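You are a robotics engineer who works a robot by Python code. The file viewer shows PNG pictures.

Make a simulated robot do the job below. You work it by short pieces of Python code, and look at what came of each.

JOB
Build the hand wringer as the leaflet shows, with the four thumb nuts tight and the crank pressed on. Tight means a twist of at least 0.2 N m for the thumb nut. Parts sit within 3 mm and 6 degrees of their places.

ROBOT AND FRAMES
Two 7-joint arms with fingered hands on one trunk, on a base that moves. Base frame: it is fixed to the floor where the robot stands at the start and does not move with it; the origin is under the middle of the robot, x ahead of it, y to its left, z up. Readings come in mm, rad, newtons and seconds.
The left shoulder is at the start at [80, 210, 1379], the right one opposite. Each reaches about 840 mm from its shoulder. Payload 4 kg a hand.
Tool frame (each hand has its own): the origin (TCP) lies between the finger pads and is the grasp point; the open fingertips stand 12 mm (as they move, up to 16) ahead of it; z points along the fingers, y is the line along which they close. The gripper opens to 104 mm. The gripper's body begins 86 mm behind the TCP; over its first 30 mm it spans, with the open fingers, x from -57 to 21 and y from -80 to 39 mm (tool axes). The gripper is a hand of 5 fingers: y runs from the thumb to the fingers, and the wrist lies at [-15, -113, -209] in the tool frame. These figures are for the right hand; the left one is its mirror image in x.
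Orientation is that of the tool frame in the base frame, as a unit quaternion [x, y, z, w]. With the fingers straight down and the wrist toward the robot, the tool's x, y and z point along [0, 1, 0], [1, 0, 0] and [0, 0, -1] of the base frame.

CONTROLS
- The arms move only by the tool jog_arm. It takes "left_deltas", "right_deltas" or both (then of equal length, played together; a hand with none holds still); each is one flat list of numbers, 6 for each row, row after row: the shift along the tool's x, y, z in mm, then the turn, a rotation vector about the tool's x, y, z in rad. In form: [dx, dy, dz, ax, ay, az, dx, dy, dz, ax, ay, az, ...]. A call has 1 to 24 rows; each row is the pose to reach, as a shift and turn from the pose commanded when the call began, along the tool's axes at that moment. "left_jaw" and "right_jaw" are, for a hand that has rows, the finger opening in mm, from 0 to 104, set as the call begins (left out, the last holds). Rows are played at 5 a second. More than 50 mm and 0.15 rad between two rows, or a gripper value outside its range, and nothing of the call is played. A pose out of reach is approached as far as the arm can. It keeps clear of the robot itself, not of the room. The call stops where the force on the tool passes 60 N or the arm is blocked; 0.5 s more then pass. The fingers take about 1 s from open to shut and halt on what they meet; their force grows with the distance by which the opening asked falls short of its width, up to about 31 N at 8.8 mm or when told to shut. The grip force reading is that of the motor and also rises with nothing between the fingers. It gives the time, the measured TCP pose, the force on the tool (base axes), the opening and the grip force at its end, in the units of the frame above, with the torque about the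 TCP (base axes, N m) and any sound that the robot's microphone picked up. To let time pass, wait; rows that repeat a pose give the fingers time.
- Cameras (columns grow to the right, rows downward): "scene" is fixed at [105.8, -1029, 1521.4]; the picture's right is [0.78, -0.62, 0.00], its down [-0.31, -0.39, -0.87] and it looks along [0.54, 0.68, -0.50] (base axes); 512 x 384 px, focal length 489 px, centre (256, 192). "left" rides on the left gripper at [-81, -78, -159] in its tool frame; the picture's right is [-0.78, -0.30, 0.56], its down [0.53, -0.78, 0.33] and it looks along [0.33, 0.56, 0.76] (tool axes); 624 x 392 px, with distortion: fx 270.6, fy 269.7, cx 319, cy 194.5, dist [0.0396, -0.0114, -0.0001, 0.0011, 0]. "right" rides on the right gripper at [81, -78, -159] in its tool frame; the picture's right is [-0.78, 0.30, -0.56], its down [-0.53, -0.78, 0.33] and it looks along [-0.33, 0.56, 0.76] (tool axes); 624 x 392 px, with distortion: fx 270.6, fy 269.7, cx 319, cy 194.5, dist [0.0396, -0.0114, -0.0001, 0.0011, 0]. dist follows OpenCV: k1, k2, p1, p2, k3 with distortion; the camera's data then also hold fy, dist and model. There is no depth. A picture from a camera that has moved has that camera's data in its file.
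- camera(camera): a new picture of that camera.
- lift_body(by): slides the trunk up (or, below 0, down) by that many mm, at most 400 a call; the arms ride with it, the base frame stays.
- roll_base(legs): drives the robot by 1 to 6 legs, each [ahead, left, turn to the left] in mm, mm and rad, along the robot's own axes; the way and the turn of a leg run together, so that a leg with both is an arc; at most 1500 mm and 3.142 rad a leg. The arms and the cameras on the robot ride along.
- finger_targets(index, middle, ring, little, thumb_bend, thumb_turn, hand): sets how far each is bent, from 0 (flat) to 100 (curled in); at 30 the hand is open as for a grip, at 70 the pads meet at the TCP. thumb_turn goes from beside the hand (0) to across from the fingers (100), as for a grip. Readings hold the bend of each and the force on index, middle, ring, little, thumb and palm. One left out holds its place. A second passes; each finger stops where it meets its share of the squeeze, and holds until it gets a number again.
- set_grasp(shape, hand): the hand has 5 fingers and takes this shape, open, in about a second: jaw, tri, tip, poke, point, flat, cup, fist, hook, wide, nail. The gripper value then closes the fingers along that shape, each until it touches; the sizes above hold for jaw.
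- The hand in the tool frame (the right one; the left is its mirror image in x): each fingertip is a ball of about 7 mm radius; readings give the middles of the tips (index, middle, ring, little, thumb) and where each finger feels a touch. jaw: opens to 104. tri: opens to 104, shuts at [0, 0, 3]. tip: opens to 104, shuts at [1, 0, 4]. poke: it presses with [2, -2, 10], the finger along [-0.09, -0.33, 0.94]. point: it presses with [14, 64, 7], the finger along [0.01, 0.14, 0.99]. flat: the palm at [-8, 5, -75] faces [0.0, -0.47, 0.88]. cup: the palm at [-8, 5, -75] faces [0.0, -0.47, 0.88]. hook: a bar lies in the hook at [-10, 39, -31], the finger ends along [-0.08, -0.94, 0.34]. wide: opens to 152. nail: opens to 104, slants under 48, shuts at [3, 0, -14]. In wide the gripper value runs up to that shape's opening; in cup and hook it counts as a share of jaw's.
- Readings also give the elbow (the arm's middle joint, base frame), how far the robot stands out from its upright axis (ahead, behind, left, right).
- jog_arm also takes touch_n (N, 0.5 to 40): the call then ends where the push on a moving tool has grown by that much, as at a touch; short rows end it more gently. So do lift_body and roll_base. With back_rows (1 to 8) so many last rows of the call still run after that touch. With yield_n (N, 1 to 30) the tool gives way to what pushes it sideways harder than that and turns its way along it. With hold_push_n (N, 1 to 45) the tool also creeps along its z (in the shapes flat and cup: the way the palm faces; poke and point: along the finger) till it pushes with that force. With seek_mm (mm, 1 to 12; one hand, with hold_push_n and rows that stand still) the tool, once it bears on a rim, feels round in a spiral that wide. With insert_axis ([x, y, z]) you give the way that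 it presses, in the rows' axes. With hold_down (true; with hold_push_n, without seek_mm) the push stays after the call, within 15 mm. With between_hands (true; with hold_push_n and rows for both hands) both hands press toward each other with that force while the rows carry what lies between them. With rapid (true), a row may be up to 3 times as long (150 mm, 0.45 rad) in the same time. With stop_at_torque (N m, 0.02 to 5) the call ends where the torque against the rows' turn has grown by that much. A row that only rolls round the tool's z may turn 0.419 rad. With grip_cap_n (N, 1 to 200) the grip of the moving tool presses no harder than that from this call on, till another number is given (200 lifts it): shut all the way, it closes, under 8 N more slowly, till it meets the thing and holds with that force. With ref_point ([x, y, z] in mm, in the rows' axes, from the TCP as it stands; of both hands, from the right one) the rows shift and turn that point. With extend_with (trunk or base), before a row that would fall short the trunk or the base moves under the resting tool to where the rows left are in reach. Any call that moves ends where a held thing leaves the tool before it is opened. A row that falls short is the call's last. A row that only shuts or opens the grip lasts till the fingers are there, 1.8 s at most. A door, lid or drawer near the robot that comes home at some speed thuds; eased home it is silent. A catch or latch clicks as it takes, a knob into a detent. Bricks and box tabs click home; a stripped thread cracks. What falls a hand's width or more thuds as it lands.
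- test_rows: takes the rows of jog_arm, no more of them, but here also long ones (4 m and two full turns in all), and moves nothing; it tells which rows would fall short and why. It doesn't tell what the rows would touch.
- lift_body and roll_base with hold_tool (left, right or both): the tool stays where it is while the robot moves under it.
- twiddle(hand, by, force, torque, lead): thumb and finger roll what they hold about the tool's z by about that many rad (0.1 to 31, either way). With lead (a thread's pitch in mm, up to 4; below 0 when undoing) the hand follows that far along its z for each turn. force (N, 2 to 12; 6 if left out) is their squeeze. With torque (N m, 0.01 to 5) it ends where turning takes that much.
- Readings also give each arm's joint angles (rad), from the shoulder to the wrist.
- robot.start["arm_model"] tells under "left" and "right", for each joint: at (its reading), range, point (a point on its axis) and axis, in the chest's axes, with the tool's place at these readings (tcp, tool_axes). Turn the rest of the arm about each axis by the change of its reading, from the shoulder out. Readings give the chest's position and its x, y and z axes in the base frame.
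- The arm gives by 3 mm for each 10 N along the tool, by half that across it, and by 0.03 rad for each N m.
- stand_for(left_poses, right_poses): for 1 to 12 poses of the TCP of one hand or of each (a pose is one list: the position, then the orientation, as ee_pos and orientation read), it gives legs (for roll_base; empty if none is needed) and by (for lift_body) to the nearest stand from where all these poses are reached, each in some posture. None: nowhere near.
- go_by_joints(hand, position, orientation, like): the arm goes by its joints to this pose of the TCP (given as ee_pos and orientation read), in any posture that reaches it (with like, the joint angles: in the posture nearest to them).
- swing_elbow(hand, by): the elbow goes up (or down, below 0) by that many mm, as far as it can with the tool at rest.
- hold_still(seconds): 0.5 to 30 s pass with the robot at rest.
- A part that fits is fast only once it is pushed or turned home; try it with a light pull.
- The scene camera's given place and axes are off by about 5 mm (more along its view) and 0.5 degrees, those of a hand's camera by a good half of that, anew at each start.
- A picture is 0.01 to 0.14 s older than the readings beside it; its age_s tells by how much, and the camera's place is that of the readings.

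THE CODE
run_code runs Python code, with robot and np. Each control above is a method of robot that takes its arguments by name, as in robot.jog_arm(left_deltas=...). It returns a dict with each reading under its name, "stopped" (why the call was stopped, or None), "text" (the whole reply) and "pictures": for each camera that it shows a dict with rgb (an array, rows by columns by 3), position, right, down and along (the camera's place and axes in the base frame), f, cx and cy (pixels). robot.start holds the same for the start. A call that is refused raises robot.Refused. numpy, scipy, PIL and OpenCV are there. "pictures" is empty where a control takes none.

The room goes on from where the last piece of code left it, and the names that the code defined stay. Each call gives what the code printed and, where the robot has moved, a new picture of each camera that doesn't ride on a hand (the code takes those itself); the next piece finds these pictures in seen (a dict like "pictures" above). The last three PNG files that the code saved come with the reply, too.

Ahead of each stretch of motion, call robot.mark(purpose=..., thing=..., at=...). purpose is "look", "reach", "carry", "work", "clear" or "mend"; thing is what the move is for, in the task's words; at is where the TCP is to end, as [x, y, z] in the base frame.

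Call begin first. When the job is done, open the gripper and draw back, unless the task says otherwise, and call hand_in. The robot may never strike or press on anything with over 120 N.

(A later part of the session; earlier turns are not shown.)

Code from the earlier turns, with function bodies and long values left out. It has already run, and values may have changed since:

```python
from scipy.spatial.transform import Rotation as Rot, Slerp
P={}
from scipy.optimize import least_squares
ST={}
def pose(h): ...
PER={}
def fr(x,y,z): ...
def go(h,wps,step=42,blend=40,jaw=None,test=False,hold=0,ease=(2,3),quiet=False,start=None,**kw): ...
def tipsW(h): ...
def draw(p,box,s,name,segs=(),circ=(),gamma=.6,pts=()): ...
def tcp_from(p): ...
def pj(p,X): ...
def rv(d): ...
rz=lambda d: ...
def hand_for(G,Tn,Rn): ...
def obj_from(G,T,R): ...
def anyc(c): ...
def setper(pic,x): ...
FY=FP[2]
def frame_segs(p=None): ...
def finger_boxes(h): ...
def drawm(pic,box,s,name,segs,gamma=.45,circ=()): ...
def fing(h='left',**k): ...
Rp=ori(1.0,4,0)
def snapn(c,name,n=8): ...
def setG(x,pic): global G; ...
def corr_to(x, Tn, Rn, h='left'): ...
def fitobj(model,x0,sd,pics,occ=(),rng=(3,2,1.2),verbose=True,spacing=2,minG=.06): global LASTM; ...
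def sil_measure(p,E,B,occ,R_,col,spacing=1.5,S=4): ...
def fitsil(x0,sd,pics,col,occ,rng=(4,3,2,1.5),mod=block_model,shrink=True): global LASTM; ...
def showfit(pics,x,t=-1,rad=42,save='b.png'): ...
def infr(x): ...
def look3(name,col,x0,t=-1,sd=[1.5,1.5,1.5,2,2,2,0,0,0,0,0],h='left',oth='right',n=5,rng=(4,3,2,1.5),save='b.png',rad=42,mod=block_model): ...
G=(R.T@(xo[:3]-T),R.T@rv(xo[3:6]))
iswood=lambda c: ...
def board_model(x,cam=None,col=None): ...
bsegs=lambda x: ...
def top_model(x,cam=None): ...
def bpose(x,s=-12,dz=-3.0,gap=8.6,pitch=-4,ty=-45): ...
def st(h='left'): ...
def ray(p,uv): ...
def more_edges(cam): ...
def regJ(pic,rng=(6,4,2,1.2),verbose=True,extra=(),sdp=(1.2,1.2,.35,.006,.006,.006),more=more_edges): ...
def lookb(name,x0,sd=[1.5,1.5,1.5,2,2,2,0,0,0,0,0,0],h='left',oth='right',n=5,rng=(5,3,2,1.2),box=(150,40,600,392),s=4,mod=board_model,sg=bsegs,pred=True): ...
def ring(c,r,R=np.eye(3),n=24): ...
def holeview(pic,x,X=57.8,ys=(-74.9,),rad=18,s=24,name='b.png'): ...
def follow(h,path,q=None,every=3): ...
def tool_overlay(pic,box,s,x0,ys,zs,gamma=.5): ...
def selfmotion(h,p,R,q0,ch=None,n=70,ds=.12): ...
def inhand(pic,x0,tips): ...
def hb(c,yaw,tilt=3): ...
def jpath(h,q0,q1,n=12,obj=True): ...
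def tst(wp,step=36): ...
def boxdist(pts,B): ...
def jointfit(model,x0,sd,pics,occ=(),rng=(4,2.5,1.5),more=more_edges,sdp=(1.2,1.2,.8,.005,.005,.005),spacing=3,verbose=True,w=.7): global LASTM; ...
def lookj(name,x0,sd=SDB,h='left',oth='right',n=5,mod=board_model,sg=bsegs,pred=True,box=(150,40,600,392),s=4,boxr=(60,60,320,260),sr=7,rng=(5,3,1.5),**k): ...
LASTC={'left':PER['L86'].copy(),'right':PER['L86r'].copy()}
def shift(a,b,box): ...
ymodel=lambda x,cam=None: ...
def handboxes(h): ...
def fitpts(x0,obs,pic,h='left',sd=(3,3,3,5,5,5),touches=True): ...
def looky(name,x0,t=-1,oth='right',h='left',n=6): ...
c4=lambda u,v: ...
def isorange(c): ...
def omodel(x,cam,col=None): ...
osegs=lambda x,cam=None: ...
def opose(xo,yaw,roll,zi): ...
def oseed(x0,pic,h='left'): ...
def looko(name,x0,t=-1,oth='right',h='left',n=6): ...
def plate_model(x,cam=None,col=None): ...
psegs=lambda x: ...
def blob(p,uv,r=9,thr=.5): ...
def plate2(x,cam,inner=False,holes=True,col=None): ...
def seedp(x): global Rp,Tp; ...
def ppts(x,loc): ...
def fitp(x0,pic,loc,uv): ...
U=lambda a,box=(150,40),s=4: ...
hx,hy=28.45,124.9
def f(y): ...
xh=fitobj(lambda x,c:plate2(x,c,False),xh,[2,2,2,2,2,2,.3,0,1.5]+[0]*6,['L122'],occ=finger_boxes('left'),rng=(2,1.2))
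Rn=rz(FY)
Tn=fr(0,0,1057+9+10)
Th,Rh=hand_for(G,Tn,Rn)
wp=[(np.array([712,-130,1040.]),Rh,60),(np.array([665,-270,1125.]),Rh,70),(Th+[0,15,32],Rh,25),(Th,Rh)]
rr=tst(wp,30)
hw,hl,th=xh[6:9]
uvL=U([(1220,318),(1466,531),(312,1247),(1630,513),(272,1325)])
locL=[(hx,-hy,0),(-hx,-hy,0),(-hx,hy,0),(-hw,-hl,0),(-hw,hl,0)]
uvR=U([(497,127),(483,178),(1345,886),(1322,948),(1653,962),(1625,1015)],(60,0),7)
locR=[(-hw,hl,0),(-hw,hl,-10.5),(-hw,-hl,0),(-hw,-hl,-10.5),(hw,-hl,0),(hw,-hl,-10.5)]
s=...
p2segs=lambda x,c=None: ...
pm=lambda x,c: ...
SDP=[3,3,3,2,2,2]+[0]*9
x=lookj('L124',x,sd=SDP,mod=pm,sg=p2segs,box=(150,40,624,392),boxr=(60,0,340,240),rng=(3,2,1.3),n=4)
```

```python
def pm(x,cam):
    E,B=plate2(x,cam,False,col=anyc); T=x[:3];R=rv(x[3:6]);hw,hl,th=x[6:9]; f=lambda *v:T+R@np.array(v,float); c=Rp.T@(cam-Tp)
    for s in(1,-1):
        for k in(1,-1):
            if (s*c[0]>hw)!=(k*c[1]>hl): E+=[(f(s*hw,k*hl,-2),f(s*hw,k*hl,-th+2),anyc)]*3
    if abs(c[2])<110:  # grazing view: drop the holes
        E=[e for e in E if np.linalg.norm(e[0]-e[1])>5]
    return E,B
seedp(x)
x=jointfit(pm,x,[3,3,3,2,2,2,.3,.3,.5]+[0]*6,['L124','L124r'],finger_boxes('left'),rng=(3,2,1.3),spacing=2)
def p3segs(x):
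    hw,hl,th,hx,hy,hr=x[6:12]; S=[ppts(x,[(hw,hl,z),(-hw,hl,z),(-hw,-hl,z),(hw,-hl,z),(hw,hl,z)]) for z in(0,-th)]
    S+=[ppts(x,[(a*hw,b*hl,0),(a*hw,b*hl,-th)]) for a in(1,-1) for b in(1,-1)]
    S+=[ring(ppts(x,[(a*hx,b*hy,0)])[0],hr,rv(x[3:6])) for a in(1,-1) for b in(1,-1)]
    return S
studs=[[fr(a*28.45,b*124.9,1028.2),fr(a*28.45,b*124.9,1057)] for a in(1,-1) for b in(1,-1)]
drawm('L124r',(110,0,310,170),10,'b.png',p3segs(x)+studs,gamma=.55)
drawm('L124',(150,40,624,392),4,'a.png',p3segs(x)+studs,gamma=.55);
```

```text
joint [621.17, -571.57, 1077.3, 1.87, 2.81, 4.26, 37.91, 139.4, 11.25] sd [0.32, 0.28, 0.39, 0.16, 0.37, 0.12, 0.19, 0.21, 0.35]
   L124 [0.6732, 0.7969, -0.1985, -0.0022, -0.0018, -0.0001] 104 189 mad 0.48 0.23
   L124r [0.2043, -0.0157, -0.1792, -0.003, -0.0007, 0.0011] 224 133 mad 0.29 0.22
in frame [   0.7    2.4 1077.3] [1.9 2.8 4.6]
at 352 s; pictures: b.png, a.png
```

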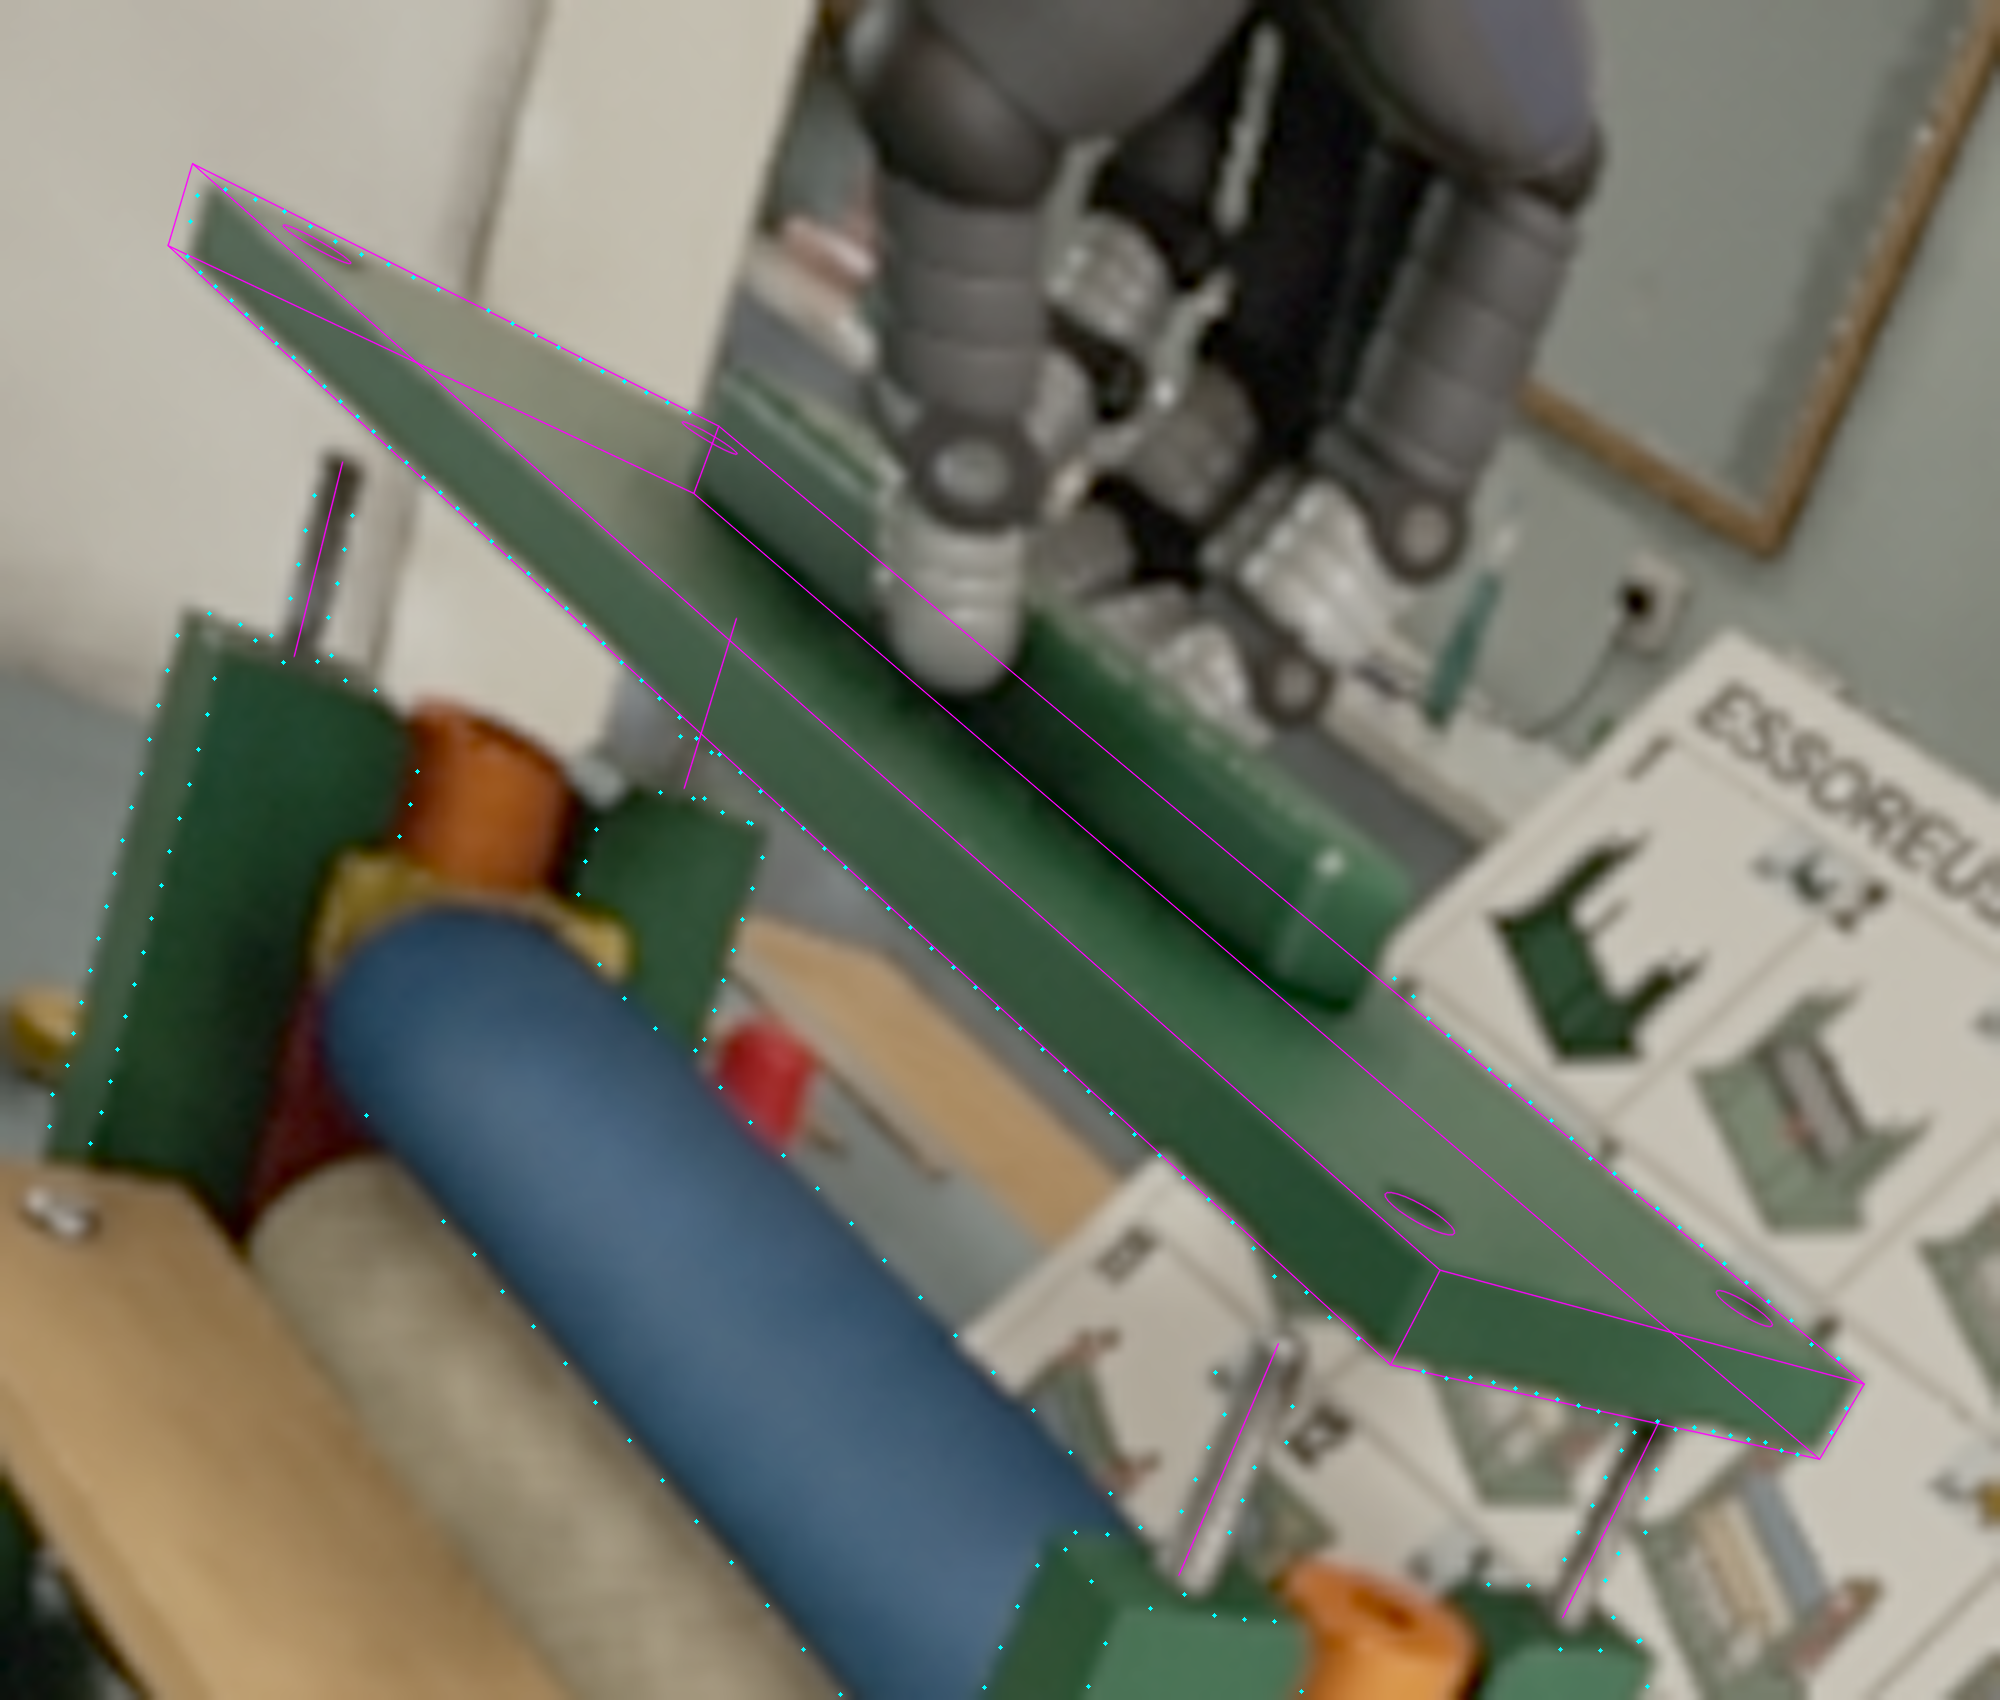

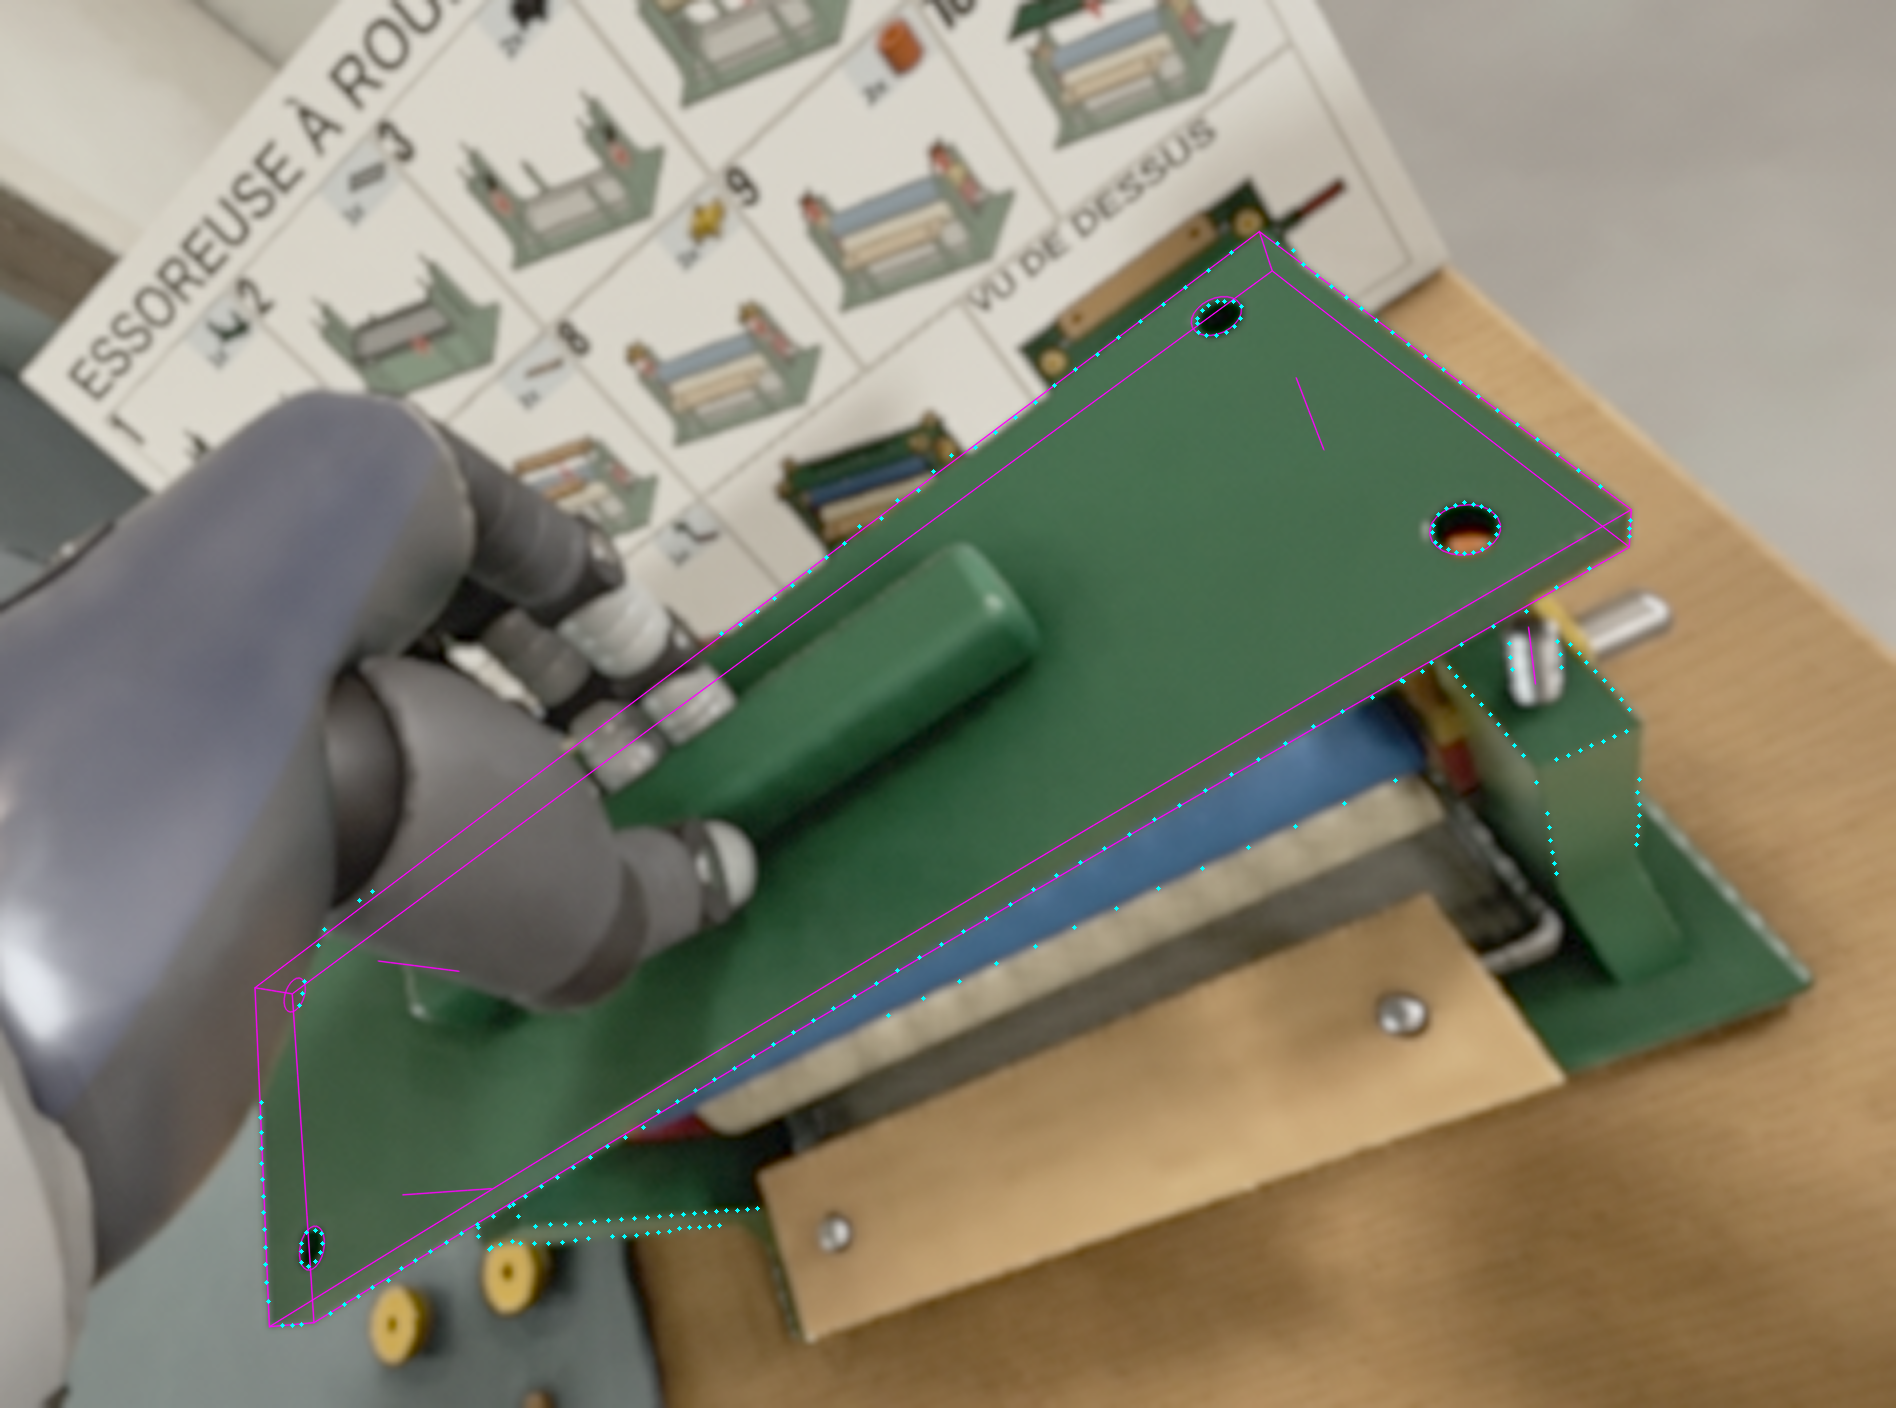

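```python
setG(x,'L124'); x[6:9]=[38.0,139.45,11.2]
Tn=fr(0,0,1057+11.2+5); Th,Rh=corr_to(x,Tn,rz(FY)); print((Th-pose('left')[0]).round(1))
r=go('left',[(Th,Rh)],step=6,ease=(1,2),touch_n=4)
def lookp(name,x,rng=(5,3,2,1.3),n=4):
    x=np.array(x,float); snapn('left',name,n); snapn('right',name+'r',n); pics=[name,name+'r']
    for i in pics: setper(i,LASTC[P[i]['cam']])
    To,Ro=obj_from(G,*tcp_from(P[name])); x[:3]=To; x[3:6]=np.degrees(Rot.from_matrix(Ro).as_rotvec()); print('pred',end=' '); infr(x); seedp(x)
    xa=fitobj(pm,x,[3,3,3,2,2,2]+[0]*9,[name],occ=finger_boxes('left'),rng=(7,4,2),verbose=False); print('L only',end=' '); infr(xa)
    x=jointfit(pm,xa,SDP,pics,finger_boxes('left'),rng=rng,spacing=2)
    for i in pics: LASTC[P[i]['cam']]=PER[i].copy()
    for a,b in((-1,-1),(1,-1),(-1,1),(1,1)):
        q=ppts(x,[(a*hx,b*hy,-x[8])])[0]; print('  hole',a,b,(rz(FY).T@(q-fr(a*hx,b*hy,1057))).round(1),end='')
    print()
    drawm(name+'r',(110,0,310,190),10,'b.png',p3segs(x)+studs,gamma=.55); drawm(name,(150,40,624,392),4,'a.png',p3segs(x)+studs,gamma=.55)
    setG(x,name); return x
x=lookp('L125',x); print(ST['left_finger forces'],ST['left_fingertips'])
```

```text
[-2.  -1.8 -3.9]
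t 353.6 stopped: None
  left pos [620.2, -579.4, 1090.8] F [-0.1, 0.2, -8.0] T [-0.03, -0.01, 0.0] w 8.6 gf 31.2 ff [14.9, 7.2, 4.7, 0.0, 27.0, 0.0] elbow [225.5, -477.8, 1161.6]
  err [ 0.3 -0.4  0. ] [ 0.13  0.05 -0.22]
noise 9.25
noise 3.1
pred in frame [  -1.4   -0.3 1074.2] [ 0.1  0.  -0.3]
L only in frame [  -1.2   -3.6 1073.5] [ 0.6 -0.6  1.4]
joint [620.8, -577.09, 1073.28, 1.03, -1.22, 1.28] sd [0.25, 0.25, 0.34, 0.14, 0.31, 0.11]
   L125 [0.8404, 0.6466, 0.6711, -0.004, 0.0041, 0.0016] 116 195 mad 0.44 0.16
   L125r [0.0745, -0.3063, -0.0766, -0.0007, -0.003, 0.0029] 219 133 mad 0.28 0.09
in frame [   0.4   -3.2 1073.3] [ 1.  -1.2  1.6]
  hole -1 -1 [ 4.1 -3.7  2.3]  hole 1 -1 [ 4.1 -2.1  3.5]  hole -1 1 [-2.9 -3.8  6.7]  hole 1 1 [-2.9 -2.3  7.9]
[14.9, 7.2, 4.7, 0.0, 27.0, 0.0] [[-9.7, 13.3, 4.4], [11.3, 11.7, 3.2], [27.9, 10.6, -0.4], [41.7, 10.3, -12.1], [0.0, -13.4, 3.9]]
at 354 s; pictures: scene, b.png, a.png
```

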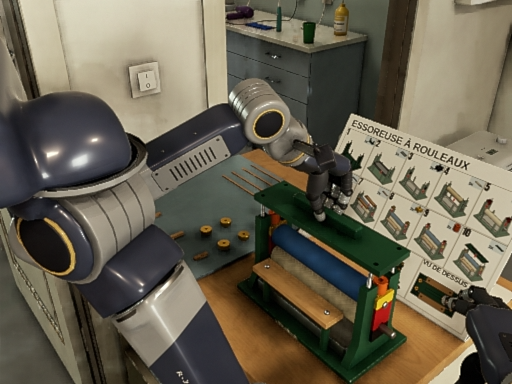

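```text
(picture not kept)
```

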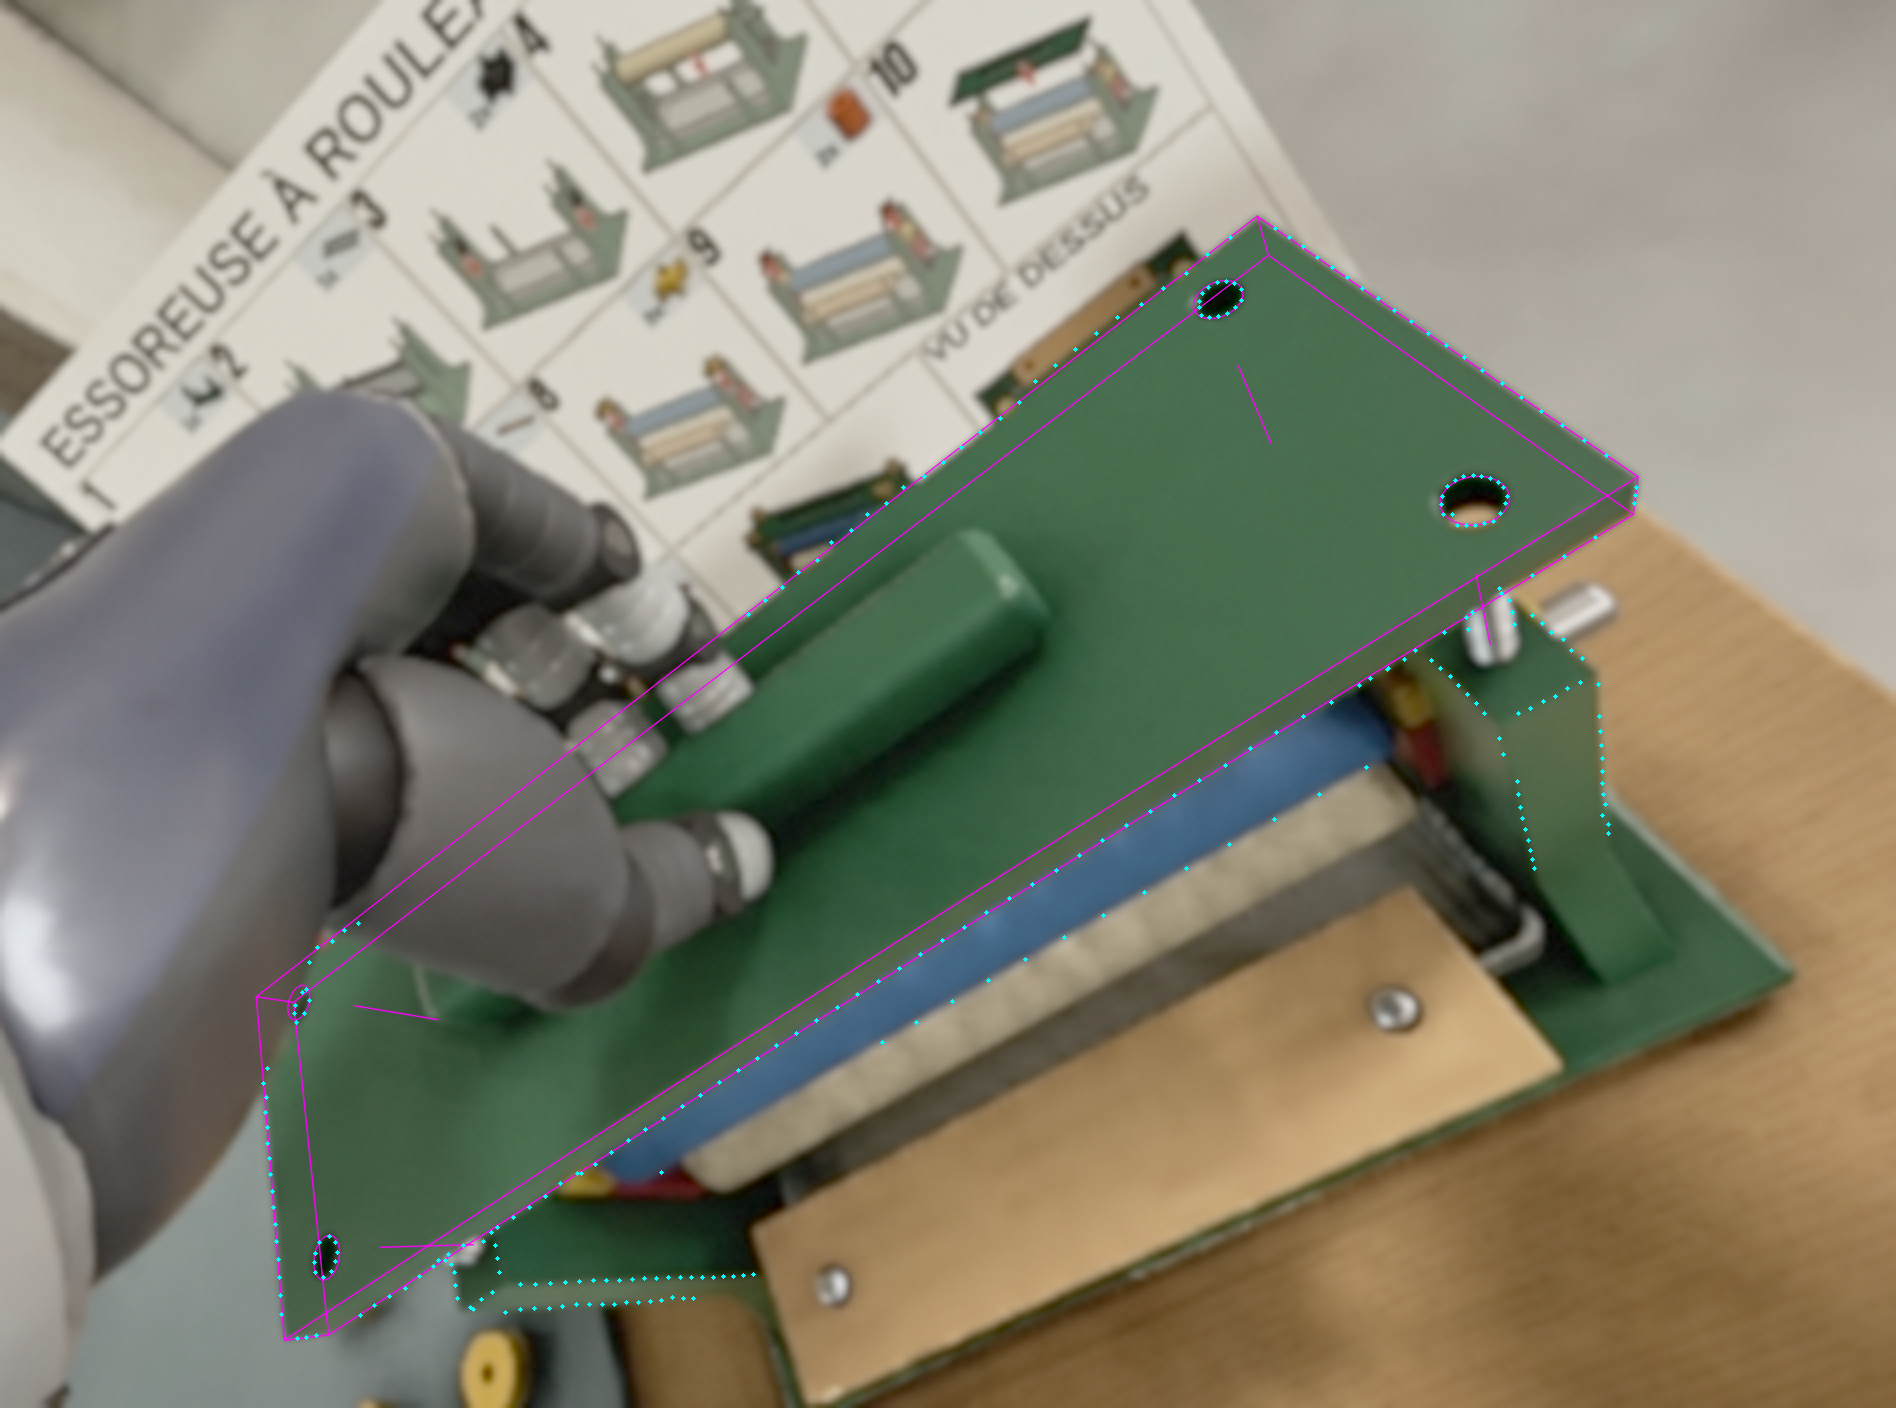

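```python
print(ST['left_bend'])
robot.mark(purpose='carry',thing='top plate',at=[620,-578,1057])
r=fing(index=76,middle=76,thumb_bend=74,ring=52,little=52)
x=lookp('L126',x); print(ST['left_finger forces'],ST['left_fingertips'],ST['left_ft_force'])
```

```text
[65.0, 67.0, 67.0, 69.0, 65.0, 100.0]
t 354.6 None bend [70.0, 71.0, 52.0, 52.0, 69.0, 100.0] ff [9.5, 5.4, 0.0, 0.0, 14.9, 0.0] w 14.0 F [0.32, -0.06, -6.33] 
  tips [[-6.0, 7.8, 1.6], [10.5, 7.2, 0.8], [28.4, 31.4, 1.2], [42.8, 32.8, -12.6], [1.2, -19.8, 5.0]] [[-7.5, 4.6, 2.0], [10.5, 2.1, 1.0], None, None, [1.2, -15.1, 5.2]]
noise 8.98
noise 4.22
pred in frame [   2.6   -2.2 1075. ] [ 1.  -1.1  1.7]
L only in frame [  -1.6   -1.  1073. ] [ 0.  -4.   1.9]
joint [616.85, -575.65, 1072.02, 0.06, -4.29, 1.49] sd [0.25, 0.25, 0.35, 0.14, 0.31, 0.11]
   L126 [1.6702, 1.7145, -0.0767, -0.0026, 0.0003, -0.0001] 100 199 mad 0.52 0.18
   L126r [0.1215, -0.1465, -0.0032, -0.0008, -0.0026, 0.0015] 209 129 mad 0.28 0.09
in frame [  -3.6   -1.7 1072. ] [ 0.1 -4.3  1.8]
  hole -1 -1 [ 1.3 -2.5  1.7]  hole 1 -1 [ 1.1 -0.8  6. ]  hole -1 1 [-6.6 -2.7  1.7]  hole 1 1 [-6.8 -0.9  6. ]
[9.5, 5.4, 0.0, 0.0, 14.9, 0.0] [[-6.0, 7.8, 1.6], [10.5, 7.2, 0.8], [28.4, 31.4, 1.2], [42.8, 32.8, -12.6], [1.2, -19.8, 5.0]] [0.7, 0.3, -4.3]
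at 355 s; pictures: scene, b.png, a.png
```

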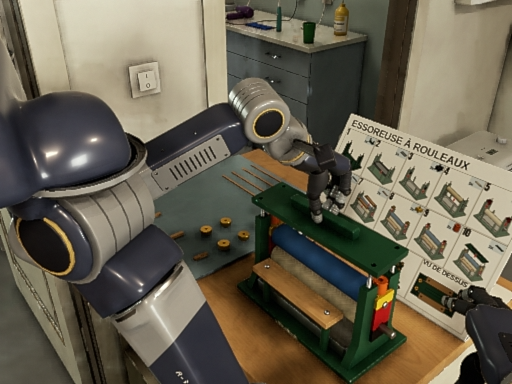

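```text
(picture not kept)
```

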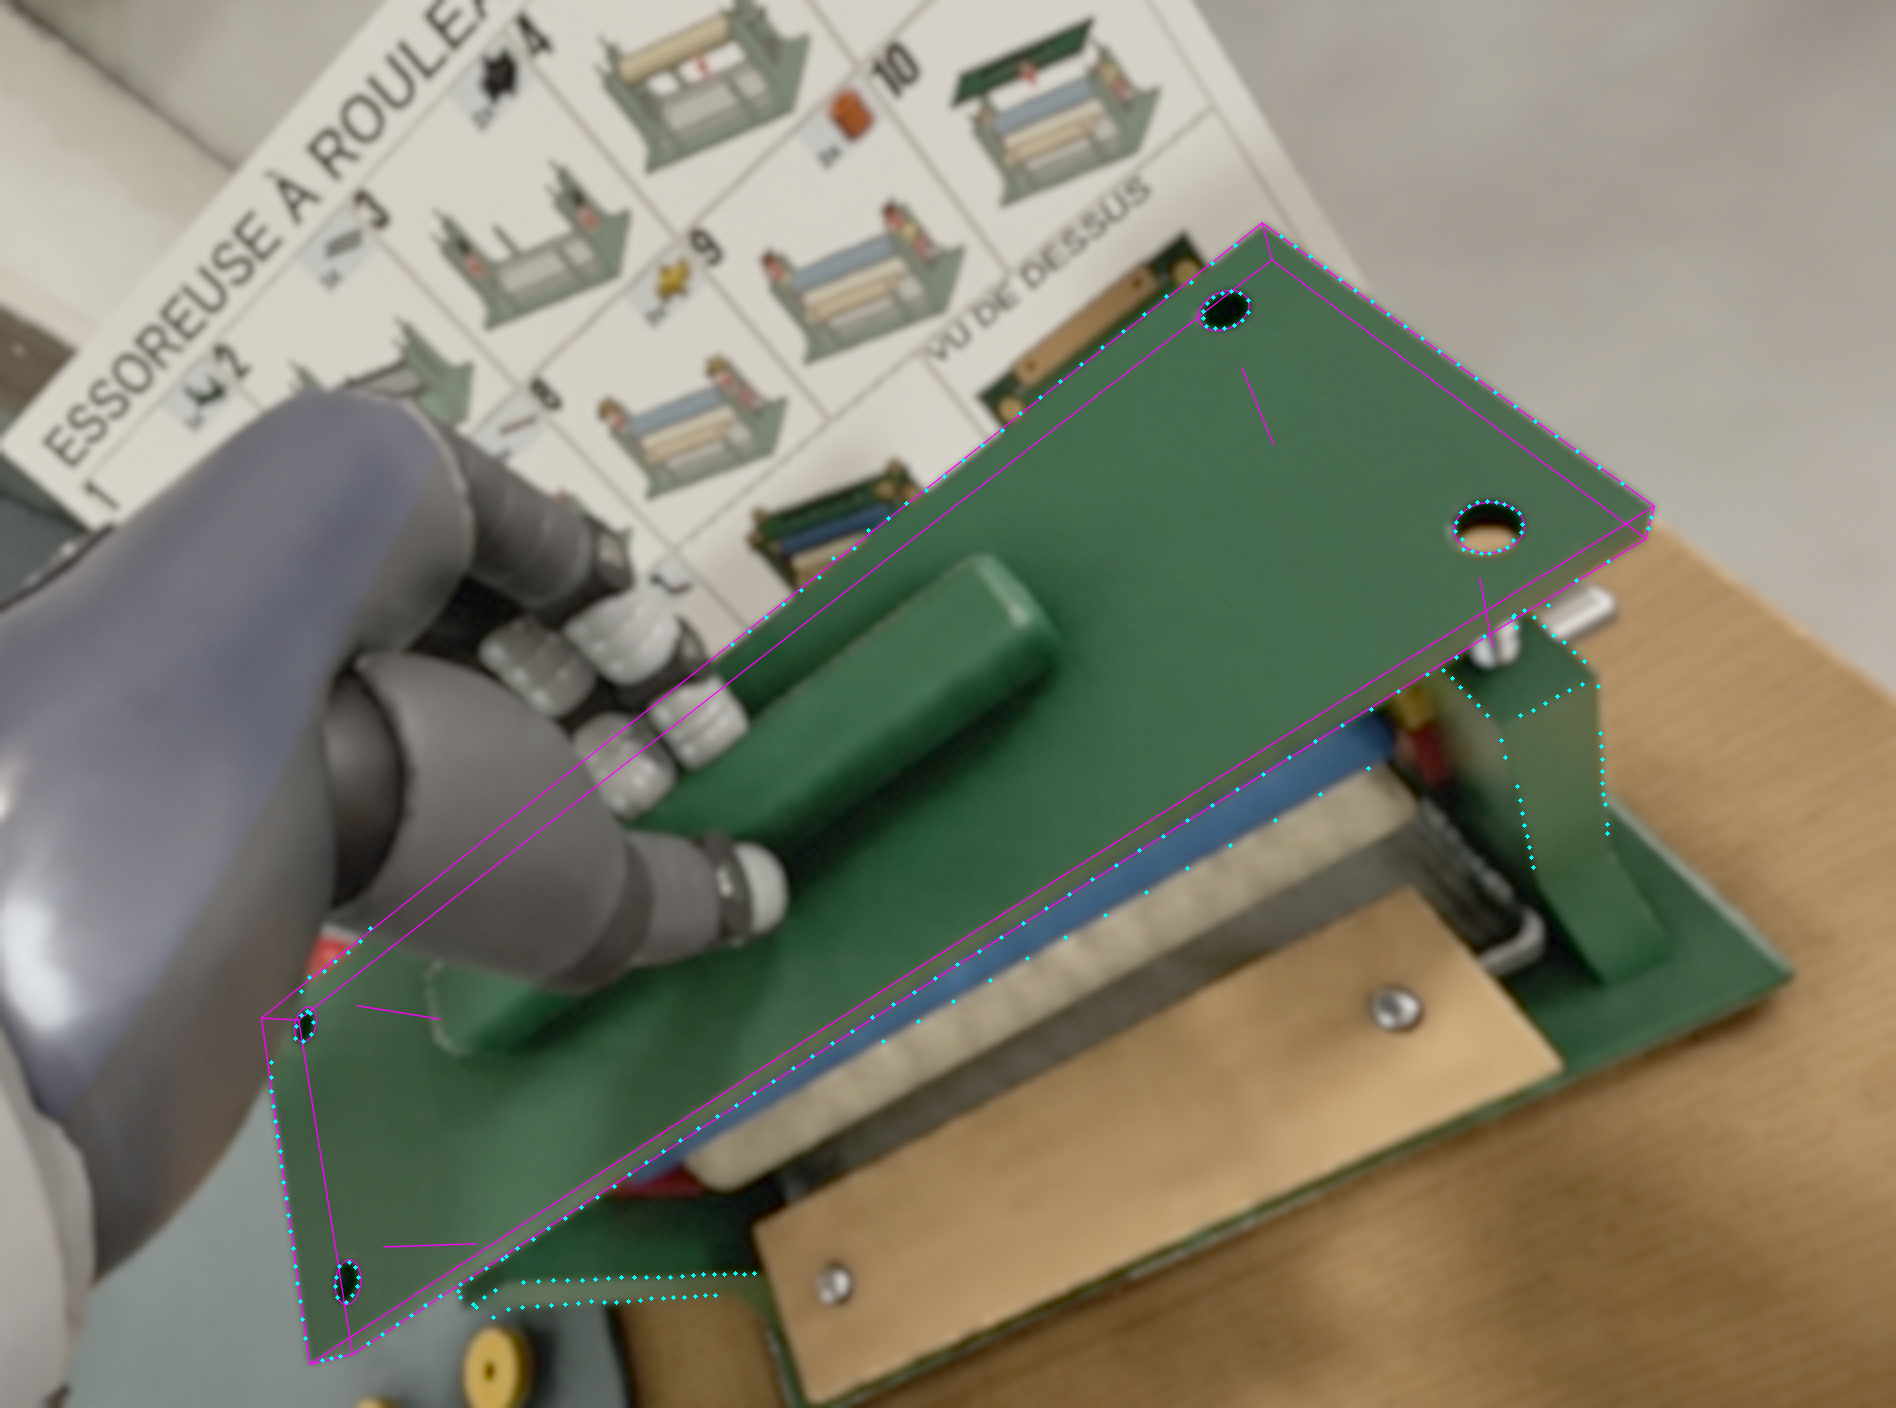

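```python
Tn=fr(0,0,1074.5); Th,Rh=corr_to(x,Tn,rz(FY)); T,R=pose('left'); print((Th-T).round(1))
r=go('left',[(T+[0.5,0.2,2.5],R,1),(Th,Rh)],step=3,ease=(1,2))
x=lookp('L127',x); print(ST['left_finger forces'],ST['left_fingertips'],ST['left_ft_force'])
```

```text
[5.  1.6 2.1]
t 355.9 stopped: None
  left pos [625.2, -575.9, 1091.4] F [-0.2, 0.1, -8.3] T [0.0, -0.01, 0.08] w 13.9 gf 14.2 ff [9.5, 4.8, 0.0, 0.1, 15.2, 0.0] elbow [244.9, -482.1, 1178.8]
  err [-0.6  0.9 -2.4] [-0.06 -0.05  0.44]
noise 3.92
pred in frame [  -1.8    1.  1071.6] [-0.1 -0.1  0.3]
L only in frame [  -1.6    0.6 1071.5] [-1.8 -3.3 -0.3]
joint [619.94, -574.33, 1072.63, -1.52, -4.25, -0.49] sd [0.25, 0.26, 0.34, 0.14, 0.33, 0.11]
   L127 [1.2697, 0.2243, -0.7246, -0.0036, 0.0015, 0.001] 92 201 mad 0.46 0.24
   L127r [0.0441, -0.3104, 0.0524, -0.0002, -0.0026, 0.0027] 210 129 mad 0.3 0.18
in frame [  -0.5   -0.4 1072.6] [-1.5 -4.3 -0.2]
  hole -1 -1 [-0.1 -0.6  5.6]  hole 1 -1 [-0.3 -0.7  9.8]  hole -1 1 [ 0.9 -0.7 -0.9]  hole 1 1 [ 0.8 -0.8  3.3]
[9.5, 4.8, 0.0, 0.1, 15.2, 0.0] [[-5.4, 6.8, 1.8], [10.0, 6.3, 0.5], [28.4, 31.4, 1.2], [42.0, 33.6, -11.9], [0.4, -19.7, 5.4]] [-0.2, 0.1, -8.3]
at 356 s; pictures: scene, b.png, a.png
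```

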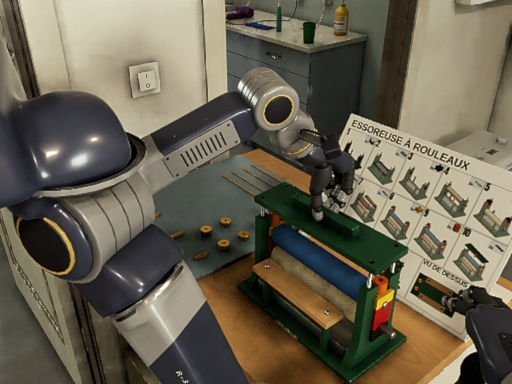

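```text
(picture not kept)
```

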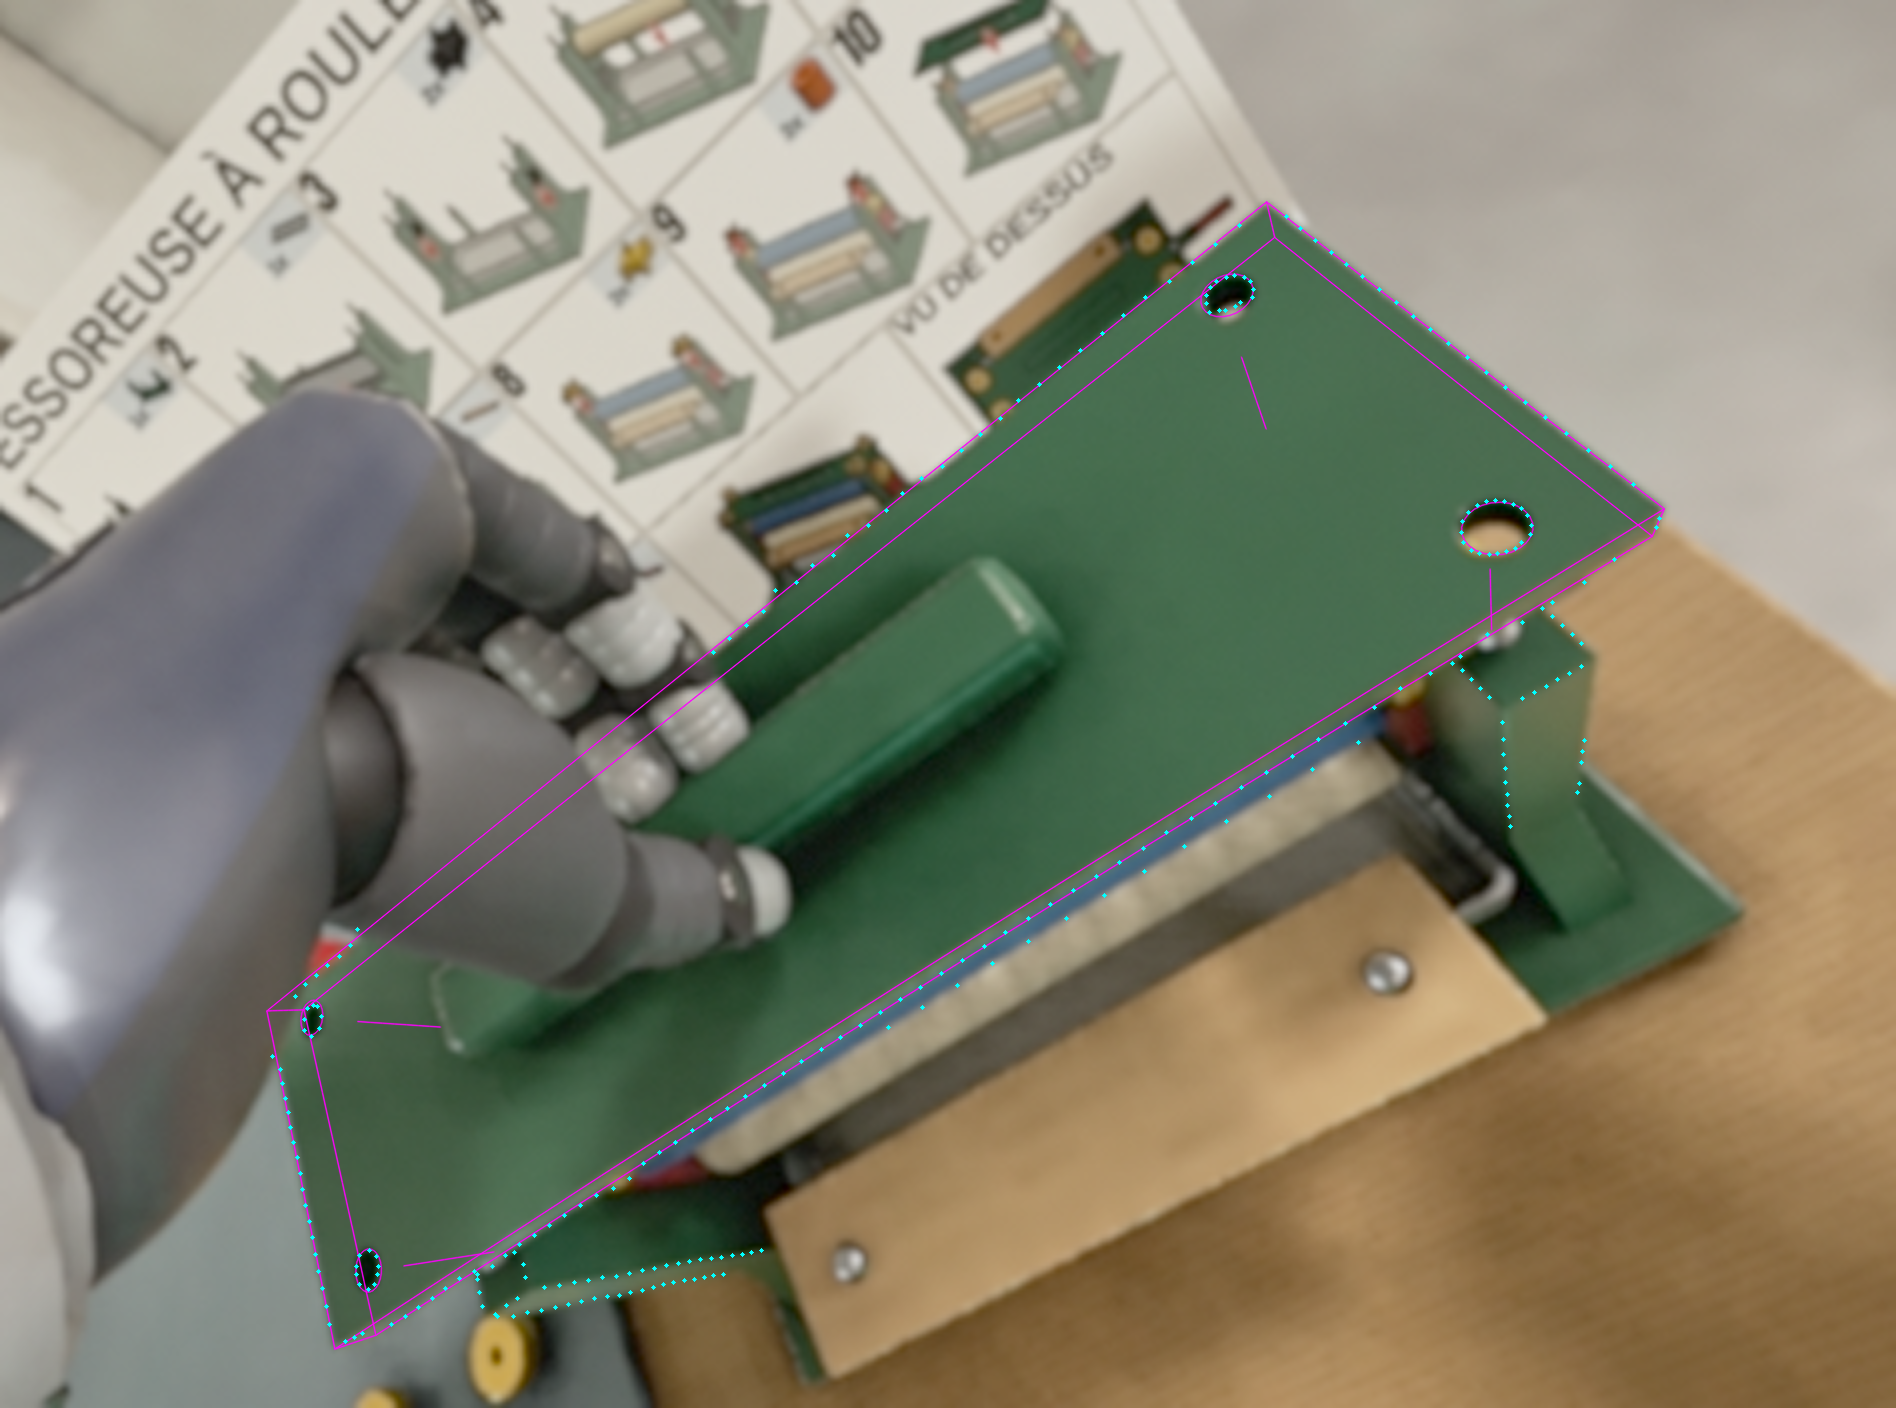

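```python
T,R=pose('left')
robot.mark(purpose='carry',thing='top plate',at=[625,-575,1058])
r=go('left',[(T+[0,0.6,-16],R)],step=3,ease=(1,1),touch_n=3.5)
def lookq(name,x):
    x=lookp(name,x); print(ST['left_finger forces'],ST['left_fingertips'],ST['left_ft_force']); return x
x=lookq('L128',x)
```

```text
t 357.7 stopped: None
  left pos [626.4, -575.5, 1076.5] F [-0.9, -0.2, -7.2] T [-0.01, -0.01, 0.05] w 13.9 gf 14.5 ff [9.1, 4.8, 0.1, 0.1, 15.3, 0.0] elbow [240.9, -477.8, 1167.6]
  err [ 1.2 -0.2  1.1] [0. 0. 0.]
noise 6.55
pred in frame [   0.7    0.1 1058.1] [-1.5 -4.3 -0.1]
L only in frame [   0.3    0.4 1058. ] [-1.  -3.5 -0.1]
joint [620.47, -573.23, 1057.24, -1.0, -3.79, -0.3] sd [0.24, 0.25, 0.35, 0.14, 0.34, 0.11]
   L128 [1.7031, 0.9252, -0.351, -0.0037, 0.0025, 0.0019] 74 196 mad 0.33 0.26
   L128r [-0.1704, -0.0756, -0.0077, -0.0016, -0.0032, 0.0031] 177 130 mad 0.25 0.15
in frame [   0.     0.7 1057.2] [-1.  -3.8  0. ]
  hole -1 -1 [  0.8   0.5 -10.7]  hole 1 -1 [ 0.6  0.5 -6.9]  hole -1 1 [  0.9   0.4 -15. ]  hole 1 1 [  0.7   0.5 -11.2]
[9.1, 4.8, 0.1, 0.1, 15.3, 0.0] [[-5.4, 6.8, 1.8], [10.0, 6.3, 0.5], [28.4, 31.4, 1.2], [42.0, 33.6, -11.9], [0.5, -20.1, 5.6]] [-0.9, -0.2, -7.2]
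at 358 s; pictures: scene, b.png, a.png
```

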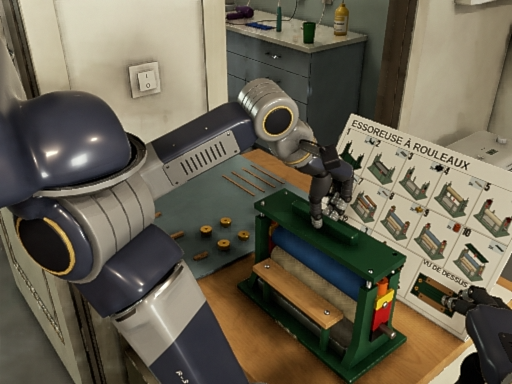

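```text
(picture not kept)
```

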